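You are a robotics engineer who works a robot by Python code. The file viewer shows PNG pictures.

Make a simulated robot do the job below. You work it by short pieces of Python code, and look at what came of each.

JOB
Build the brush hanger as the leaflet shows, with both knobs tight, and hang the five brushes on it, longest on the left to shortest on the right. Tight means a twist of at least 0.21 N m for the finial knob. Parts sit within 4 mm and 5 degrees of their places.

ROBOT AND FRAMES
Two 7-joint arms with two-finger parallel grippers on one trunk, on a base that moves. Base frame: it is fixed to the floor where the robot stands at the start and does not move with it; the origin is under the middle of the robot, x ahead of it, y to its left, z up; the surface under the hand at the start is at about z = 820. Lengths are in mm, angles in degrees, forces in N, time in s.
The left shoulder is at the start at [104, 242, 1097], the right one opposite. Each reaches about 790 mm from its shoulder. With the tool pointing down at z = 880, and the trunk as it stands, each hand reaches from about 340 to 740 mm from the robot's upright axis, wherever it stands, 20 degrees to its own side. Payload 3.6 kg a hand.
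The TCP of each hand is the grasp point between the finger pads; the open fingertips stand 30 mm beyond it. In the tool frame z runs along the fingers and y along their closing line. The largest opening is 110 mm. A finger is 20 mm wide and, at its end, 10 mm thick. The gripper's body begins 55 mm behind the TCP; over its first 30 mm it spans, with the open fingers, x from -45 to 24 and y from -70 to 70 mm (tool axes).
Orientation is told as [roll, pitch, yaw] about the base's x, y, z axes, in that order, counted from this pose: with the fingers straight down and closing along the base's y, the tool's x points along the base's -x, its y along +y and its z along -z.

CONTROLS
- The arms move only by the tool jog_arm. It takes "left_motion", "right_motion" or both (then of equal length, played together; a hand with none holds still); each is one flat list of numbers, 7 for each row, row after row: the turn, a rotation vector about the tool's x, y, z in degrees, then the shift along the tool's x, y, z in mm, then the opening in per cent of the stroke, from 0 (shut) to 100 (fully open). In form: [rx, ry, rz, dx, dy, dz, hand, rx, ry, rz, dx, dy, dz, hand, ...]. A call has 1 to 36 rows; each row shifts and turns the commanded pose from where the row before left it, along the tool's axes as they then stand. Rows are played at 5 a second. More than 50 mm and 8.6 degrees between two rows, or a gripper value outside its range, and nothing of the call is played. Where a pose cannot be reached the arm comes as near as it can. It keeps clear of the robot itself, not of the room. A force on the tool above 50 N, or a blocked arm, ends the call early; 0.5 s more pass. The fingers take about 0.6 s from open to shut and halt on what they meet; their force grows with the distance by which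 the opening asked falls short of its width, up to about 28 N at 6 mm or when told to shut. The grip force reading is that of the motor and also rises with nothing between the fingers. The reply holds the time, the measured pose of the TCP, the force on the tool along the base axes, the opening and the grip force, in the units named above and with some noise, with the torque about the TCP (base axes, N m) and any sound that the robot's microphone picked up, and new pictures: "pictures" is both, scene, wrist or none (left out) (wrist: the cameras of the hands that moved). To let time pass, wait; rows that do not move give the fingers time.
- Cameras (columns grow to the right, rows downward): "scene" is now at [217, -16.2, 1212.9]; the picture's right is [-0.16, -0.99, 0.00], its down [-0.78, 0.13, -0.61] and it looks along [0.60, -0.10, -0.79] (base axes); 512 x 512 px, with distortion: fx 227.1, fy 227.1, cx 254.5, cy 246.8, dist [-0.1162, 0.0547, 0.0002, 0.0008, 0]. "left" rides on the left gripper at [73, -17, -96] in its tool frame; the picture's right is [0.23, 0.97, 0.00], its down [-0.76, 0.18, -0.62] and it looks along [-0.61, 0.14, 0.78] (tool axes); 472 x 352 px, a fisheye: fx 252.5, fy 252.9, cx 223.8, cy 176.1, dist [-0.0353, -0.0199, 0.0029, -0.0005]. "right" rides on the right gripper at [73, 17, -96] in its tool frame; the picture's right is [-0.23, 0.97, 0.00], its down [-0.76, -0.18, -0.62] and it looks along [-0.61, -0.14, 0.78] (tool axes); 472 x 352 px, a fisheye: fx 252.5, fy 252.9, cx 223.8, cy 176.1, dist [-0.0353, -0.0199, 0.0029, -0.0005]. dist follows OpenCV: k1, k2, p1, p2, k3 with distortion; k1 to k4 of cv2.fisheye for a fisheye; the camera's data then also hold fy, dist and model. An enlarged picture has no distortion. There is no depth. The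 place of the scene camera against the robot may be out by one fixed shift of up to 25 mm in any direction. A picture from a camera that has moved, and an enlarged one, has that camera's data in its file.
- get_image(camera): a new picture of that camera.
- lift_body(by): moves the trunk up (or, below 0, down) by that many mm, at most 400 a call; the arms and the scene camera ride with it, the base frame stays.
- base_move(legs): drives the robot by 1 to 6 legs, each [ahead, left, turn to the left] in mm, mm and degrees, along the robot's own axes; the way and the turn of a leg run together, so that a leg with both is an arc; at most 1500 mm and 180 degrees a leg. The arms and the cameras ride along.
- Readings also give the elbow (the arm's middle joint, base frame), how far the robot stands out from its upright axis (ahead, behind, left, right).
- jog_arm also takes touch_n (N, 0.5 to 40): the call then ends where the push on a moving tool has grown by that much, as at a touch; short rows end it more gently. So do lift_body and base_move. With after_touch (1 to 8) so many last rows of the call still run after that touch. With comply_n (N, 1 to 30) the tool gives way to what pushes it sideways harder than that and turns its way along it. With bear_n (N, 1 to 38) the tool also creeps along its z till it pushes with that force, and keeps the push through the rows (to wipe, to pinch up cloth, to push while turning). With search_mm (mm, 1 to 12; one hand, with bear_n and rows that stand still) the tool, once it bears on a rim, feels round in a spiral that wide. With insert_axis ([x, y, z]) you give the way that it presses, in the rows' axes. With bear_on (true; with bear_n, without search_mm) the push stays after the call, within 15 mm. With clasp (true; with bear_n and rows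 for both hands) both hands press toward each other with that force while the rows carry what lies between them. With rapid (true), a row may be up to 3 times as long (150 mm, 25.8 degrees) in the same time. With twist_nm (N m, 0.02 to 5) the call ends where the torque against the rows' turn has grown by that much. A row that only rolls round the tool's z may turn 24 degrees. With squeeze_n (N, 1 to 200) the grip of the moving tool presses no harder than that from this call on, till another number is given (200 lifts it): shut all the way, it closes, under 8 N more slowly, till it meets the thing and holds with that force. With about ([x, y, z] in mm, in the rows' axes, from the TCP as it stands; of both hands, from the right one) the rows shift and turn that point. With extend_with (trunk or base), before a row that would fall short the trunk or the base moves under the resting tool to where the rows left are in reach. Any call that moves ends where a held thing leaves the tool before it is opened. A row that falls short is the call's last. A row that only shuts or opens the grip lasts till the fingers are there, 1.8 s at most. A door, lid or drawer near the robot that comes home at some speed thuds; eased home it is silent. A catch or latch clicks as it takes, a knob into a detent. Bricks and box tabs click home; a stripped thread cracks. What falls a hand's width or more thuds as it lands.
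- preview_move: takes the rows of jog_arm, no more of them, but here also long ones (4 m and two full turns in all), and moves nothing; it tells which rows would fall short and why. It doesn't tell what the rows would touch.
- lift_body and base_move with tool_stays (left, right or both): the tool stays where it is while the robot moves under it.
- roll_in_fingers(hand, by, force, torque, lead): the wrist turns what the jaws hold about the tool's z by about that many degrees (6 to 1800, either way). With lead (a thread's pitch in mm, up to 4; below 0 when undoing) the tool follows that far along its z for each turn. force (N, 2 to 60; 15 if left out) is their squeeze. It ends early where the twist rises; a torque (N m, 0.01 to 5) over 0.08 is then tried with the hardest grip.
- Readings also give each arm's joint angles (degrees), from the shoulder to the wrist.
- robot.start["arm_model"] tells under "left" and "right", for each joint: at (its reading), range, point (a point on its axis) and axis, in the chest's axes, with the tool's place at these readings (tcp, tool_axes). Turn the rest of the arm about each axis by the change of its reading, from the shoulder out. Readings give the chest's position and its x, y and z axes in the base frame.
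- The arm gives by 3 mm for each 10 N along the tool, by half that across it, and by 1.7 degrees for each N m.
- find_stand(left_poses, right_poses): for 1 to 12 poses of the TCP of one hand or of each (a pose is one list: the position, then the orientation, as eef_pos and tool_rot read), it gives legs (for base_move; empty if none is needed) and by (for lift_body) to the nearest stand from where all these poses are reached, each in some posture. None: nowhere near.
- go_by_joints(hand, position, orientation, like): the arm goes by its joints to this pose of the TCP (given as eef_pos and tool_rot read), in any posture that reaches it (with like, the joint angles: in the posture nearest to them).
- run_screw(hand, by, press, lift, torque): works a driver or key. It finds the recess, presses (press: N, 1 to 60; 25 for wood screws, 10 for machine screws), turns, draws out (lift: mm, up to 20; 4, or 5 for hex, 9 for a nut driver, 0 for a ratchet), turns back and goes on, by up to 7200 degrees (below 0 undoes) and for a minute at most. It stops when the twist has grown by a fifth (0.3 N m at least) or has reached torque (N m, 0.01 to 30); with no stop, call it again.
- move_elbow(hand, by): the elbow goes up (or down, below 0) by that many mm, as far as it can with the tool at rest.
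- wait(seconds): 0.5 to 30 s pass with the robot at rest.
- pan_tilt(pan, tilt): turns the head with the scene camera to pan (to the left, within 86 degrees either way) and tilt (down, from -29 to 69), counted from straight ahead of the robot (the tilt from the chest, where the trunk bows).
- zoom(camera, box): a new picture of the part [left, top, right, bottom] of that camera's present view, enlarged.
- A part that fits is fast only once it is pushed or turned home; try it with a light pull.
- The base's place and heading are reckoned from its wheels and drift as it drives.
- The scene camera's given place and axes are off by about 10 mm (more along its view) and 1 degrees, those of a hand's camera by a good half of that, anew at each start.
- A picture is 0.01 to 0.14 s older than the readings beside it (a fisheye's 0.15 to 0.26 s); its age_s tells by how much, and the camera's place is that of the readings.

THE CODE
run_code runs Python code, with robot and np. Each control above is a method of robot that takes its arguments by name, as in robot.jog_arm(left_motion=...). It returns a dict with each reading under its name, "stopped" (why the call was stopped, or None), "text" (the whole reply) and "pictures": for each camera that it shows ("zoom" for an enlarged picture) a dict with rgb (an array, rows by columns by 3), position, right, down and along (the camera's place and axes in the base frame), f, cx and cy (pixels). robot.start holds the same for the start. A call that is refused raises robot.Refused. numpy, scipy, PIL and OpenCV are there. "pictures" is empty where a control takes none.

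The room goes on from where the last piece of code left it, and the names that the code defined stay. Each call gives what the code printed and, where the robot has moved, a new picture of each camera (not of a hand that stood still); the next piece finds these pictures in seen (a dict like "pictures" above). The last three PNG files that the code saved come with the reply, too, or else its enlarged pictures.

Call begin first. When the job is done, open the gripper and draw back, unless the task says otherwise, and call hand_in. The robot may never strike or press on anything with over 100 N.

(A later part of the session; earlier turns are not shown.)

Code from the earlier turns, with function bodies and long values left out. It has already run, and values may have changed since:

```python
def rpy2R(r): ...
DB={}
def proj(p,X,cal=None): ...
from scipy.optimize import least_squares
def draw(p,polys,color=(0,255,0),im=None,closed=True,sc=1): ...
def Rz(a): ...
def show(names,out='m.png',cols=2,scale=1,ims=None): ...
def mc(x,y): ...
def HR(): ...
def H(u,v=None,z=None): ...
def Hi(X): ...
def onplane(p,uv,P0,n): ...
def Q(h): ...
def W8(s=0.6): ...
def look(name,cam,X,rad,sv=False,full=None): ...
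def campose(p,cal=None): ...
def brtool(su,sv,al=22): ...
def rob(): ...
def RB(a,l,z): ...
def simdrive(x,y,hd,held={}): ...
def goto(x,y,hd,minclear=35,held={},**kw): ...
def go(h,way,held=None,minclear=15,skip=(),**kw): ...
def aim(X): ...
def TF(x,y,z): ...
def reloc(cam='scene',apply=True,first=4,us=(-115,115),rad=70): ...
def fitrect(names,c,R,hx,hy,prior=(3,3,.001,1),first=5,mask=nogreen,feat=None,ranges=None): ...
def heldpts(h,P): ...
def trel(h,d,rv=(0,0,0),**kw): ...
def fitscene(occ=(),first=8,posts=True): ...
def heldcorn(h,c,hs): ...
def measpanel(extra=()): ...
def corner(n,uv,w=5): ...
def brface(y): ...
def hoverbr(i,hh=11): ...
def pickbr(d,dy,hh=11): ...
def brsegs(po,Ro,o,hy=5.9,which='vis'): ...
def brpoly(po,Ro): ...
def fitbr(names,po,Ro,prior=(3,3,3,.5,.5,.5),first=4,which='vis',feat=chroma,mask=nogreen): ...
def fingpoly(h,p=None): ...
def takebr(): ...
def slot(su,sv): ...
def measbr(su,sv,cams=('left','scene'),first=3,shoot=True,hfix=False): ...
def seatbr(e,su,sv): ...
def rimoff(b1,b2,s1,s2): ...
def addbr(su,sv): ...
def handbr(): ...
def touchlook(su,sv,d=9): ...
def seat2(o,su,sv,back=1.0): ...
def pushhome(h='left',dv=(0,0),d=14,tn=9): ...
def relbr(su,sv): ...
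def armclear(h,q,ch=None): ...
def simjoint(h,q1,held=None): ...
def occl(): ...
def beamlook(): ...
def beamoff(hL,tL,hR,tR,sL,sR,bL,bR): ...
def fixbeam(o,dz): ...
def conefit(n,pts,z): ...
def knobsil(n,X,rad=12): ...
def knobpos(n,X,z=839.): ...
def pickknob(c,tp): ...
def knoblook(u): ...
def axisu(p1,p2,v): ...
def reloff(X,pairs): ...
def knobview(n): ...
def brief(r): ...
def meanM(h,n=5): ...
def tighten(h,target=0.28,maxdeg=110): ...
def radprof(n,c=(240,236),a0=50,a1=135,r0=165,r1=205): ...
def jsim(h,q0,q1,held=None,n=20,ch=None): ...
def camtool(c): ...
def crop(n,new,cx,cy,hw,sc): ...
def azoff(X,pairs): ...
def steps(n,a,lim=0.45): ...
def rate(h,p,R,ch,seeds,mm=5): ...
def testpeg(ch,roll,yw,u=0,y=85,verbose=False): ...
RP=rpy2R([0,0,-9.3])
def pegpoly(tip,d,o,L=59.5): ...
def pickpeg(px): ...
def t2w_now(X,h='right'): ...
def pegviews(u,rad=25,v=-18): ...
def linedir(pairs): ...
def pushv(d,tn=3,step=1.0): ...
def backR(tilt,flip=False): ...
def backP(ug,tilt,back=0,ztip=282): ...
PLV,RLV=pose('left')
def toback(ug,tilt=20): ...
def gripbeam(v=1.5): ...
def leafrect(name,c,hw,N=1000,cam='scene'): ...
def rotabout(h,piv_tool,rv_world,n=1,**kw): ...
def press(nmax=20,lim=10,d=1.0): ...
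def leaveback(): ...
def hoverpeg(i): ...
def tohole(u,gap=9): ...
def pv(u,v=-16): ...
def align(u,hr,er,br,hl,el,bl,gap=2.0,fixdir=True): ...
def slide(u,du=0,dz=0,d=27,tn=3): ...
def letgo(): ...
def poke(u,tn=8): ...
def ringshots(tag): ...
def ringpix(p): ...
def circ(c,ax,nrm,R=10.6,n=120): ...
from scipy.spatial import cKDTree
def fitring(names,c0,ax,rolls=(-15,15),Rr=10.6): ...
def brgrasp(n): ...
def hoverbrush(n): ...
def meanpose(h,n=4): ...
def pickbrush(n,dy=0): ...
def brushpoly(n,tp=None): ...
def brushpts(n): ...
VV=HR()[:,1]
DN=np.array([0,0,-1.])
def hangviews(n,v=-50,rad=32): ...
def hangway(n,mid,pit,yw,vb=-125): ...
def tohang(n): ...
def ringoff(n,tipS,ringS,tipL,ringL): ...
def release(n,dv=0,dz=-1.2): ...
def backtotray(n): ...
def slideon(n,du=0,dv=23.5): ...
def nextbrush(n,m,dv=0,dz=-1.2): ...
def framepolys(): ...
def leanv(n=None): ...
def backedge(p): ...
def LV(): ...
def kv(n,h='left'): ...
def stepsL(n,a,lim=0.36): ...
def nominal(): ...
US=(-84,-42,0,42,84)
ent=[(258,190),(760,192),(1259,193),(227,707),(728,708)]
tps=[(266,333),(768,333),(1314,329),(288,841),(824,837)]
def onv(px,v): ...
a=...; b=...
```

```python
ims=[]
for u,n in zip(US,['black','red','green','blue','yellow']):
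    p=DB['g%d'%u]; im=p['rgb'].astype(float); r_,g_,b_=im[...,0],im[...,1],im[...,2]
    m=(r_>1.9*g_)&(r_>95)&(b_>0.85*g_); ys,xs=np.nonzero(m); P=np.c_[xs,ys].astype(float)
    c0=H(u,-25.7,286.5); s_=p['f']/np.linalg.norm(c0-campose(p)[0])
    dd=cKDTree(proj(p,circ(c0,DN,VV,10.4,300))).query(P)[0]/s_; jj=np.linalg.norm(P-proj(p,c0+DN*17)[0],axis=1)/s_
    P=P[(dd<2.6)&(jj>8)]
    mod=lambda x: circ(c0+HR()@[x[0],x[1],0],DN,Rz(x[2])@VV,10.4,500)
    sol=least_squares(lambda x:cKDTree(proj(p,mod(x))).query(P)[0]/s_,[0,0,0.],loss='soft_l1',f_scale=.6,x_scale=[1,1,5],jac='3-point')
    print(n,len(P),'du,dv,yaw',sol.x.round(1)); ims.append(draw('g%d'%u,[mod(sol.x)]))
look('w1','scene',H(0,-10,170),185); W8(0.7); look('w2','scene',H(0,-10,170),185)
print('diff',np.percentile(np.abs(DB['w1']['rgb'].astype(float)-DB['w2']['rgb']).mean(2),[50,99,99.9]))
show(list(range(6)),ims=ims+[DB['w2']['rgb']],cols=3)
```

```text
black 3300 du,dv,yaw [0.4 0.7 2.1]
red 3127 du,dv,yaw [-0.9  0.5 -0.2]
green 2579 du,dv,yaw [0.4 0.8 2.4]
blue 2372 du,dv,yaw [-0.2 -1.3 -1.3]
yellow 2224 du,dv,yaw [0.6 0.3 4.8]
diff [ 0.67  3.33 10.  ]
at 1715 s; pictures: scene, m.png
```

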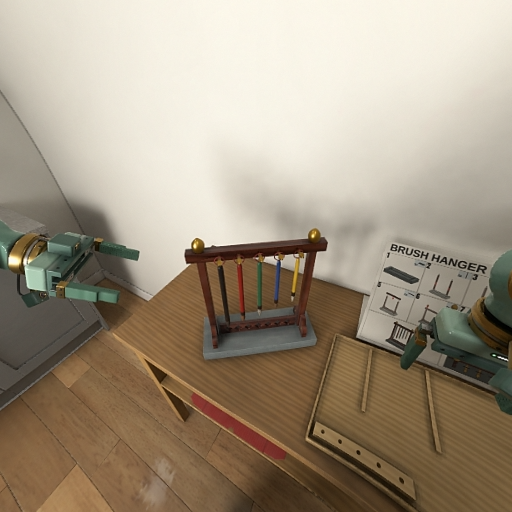

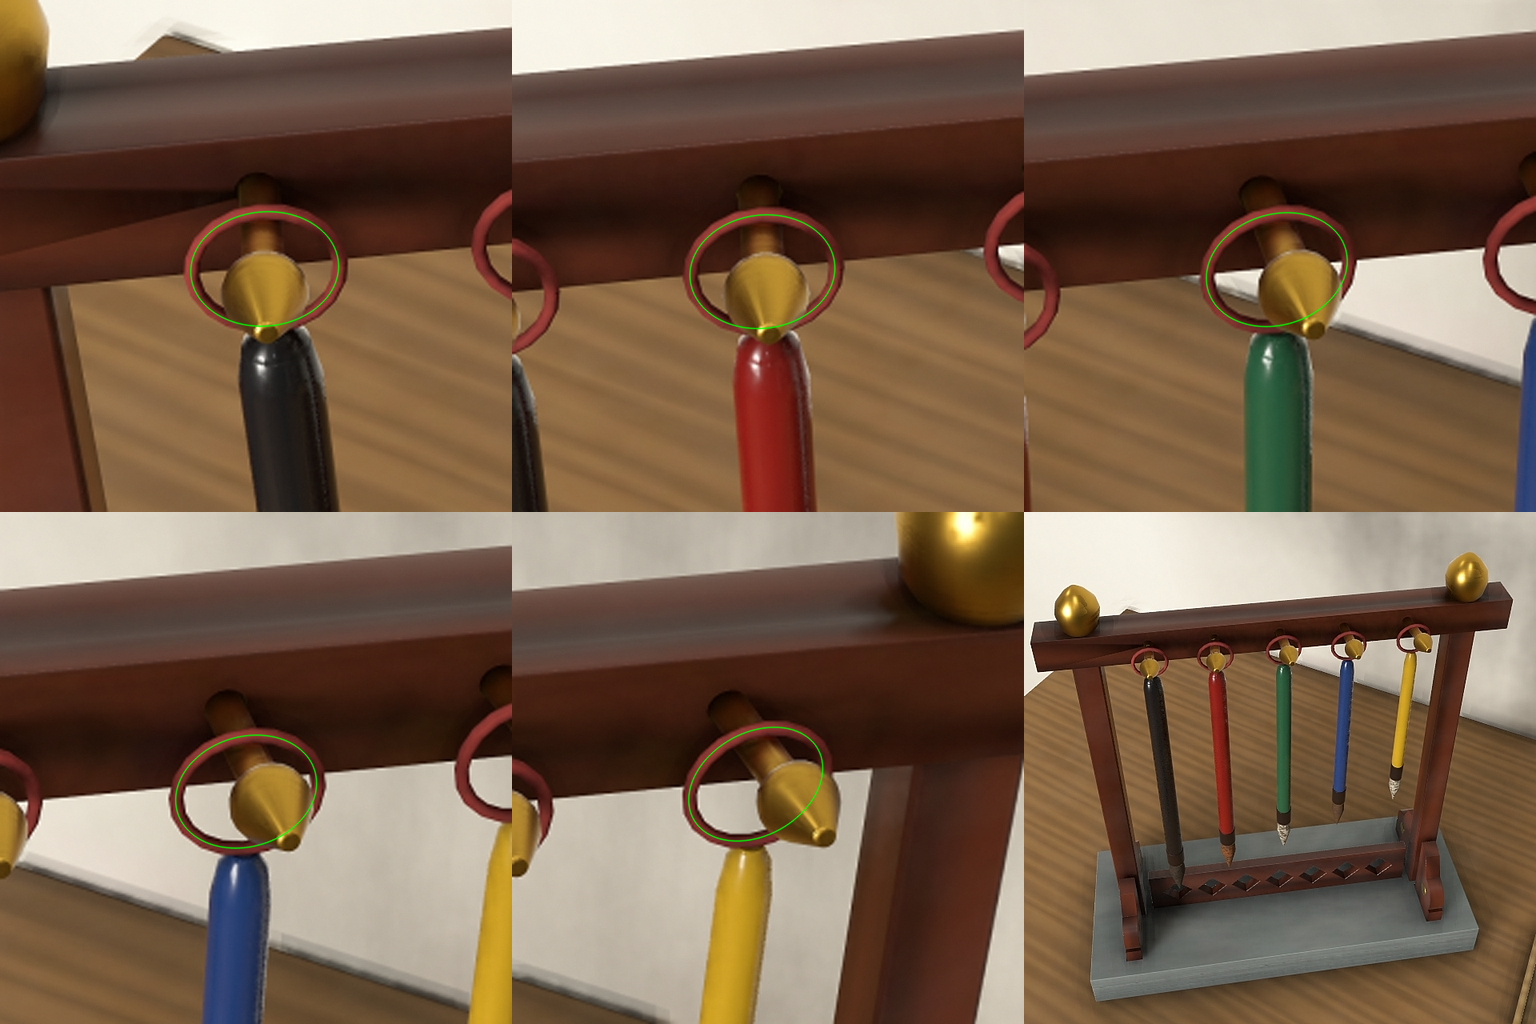

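```python
p=look('y','left',H(84,-27,284),12); crop('y','y2',*proj(p,H(84,-27,282))[0],60,4)
c0=H(84,-27.6,285.5); i1=draw('y2',[circ(c0+VV*-9,DN,VV,10.4,60)]); i1=draw('y2',[circ(c0+VV*-5,DN,Rz(4.8)@VV,10.4,60)],(255,255,0),i1)
print('lean',LV())
go('left',[(PLV+[-70,60,40],RLV)],grip=100)
go('right',[(np.array([470,-160,1100]),RP)],grip=100)
W8(5); look('w3','scene',H(0,-10,170),185); show(['y2','w3'],ims=[i1,DB['w3']['rgb']])
```

```text
lean -3.15
plan clear (203.4, 'hand-beam') marg 2
left [ 388.9  580.4 1211.5] rot [ -8.7 -66.6 -55.1] F [-0.3, -0.6, -0.1] M [-0.03, 0.02, 0.01] open 110.1 gf 0.0 q [  13   51   30  105  163 -124   -2]
plan clear (244.2, 'hand-beam') marg 13
right [ 468.9 -159.7 1101.5] rot [ 0.1  0.1 -9.4] F [0.5, 0.2, 0.3] M [-0.01, 0.02, 0.0] open 109.7 gf 0.1 q [  78   85  -73  131  126 -112  102]
at 1723 s; pictures: scene, right, left, m.png
```

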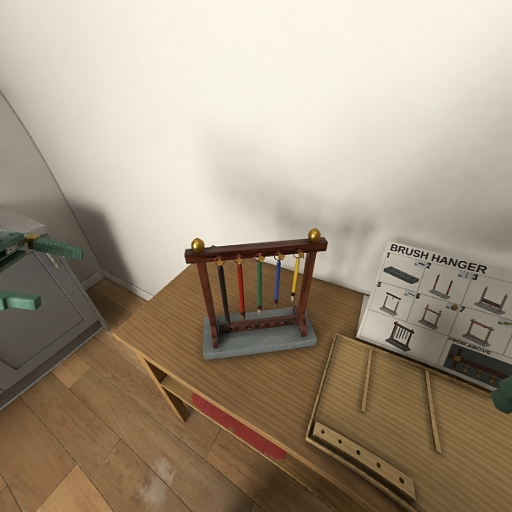

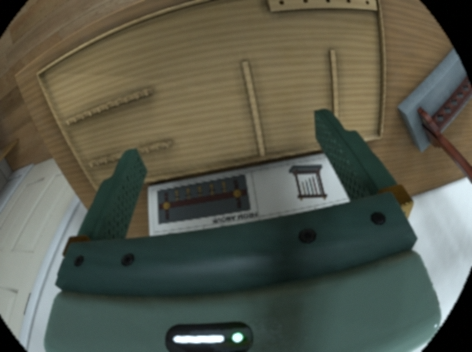

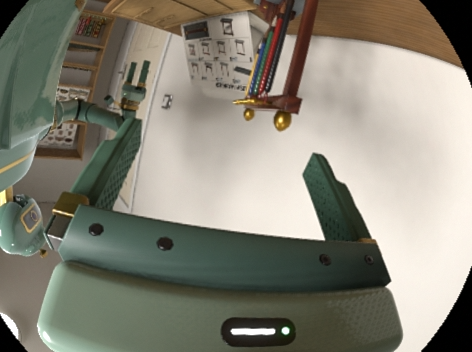

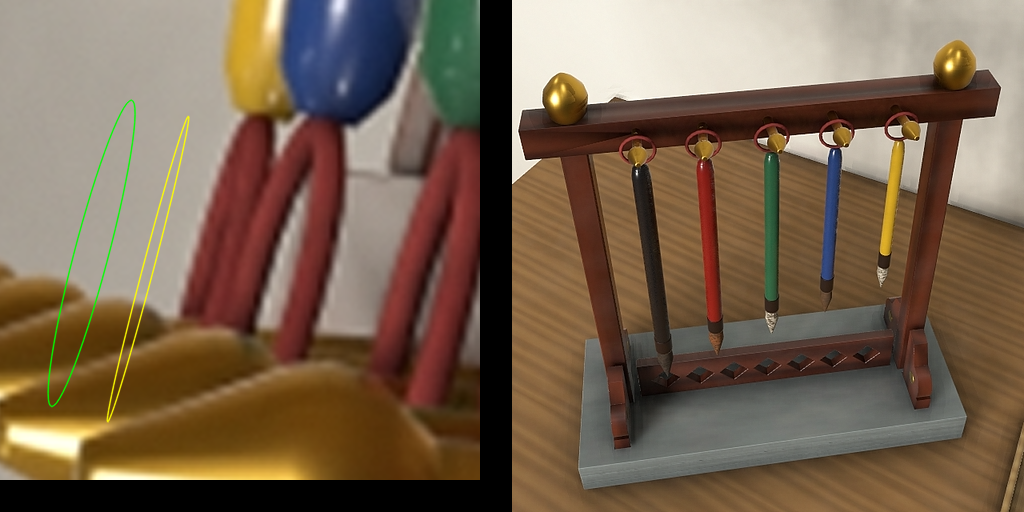

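Request:
hand_in()

```text
Handed in.
```

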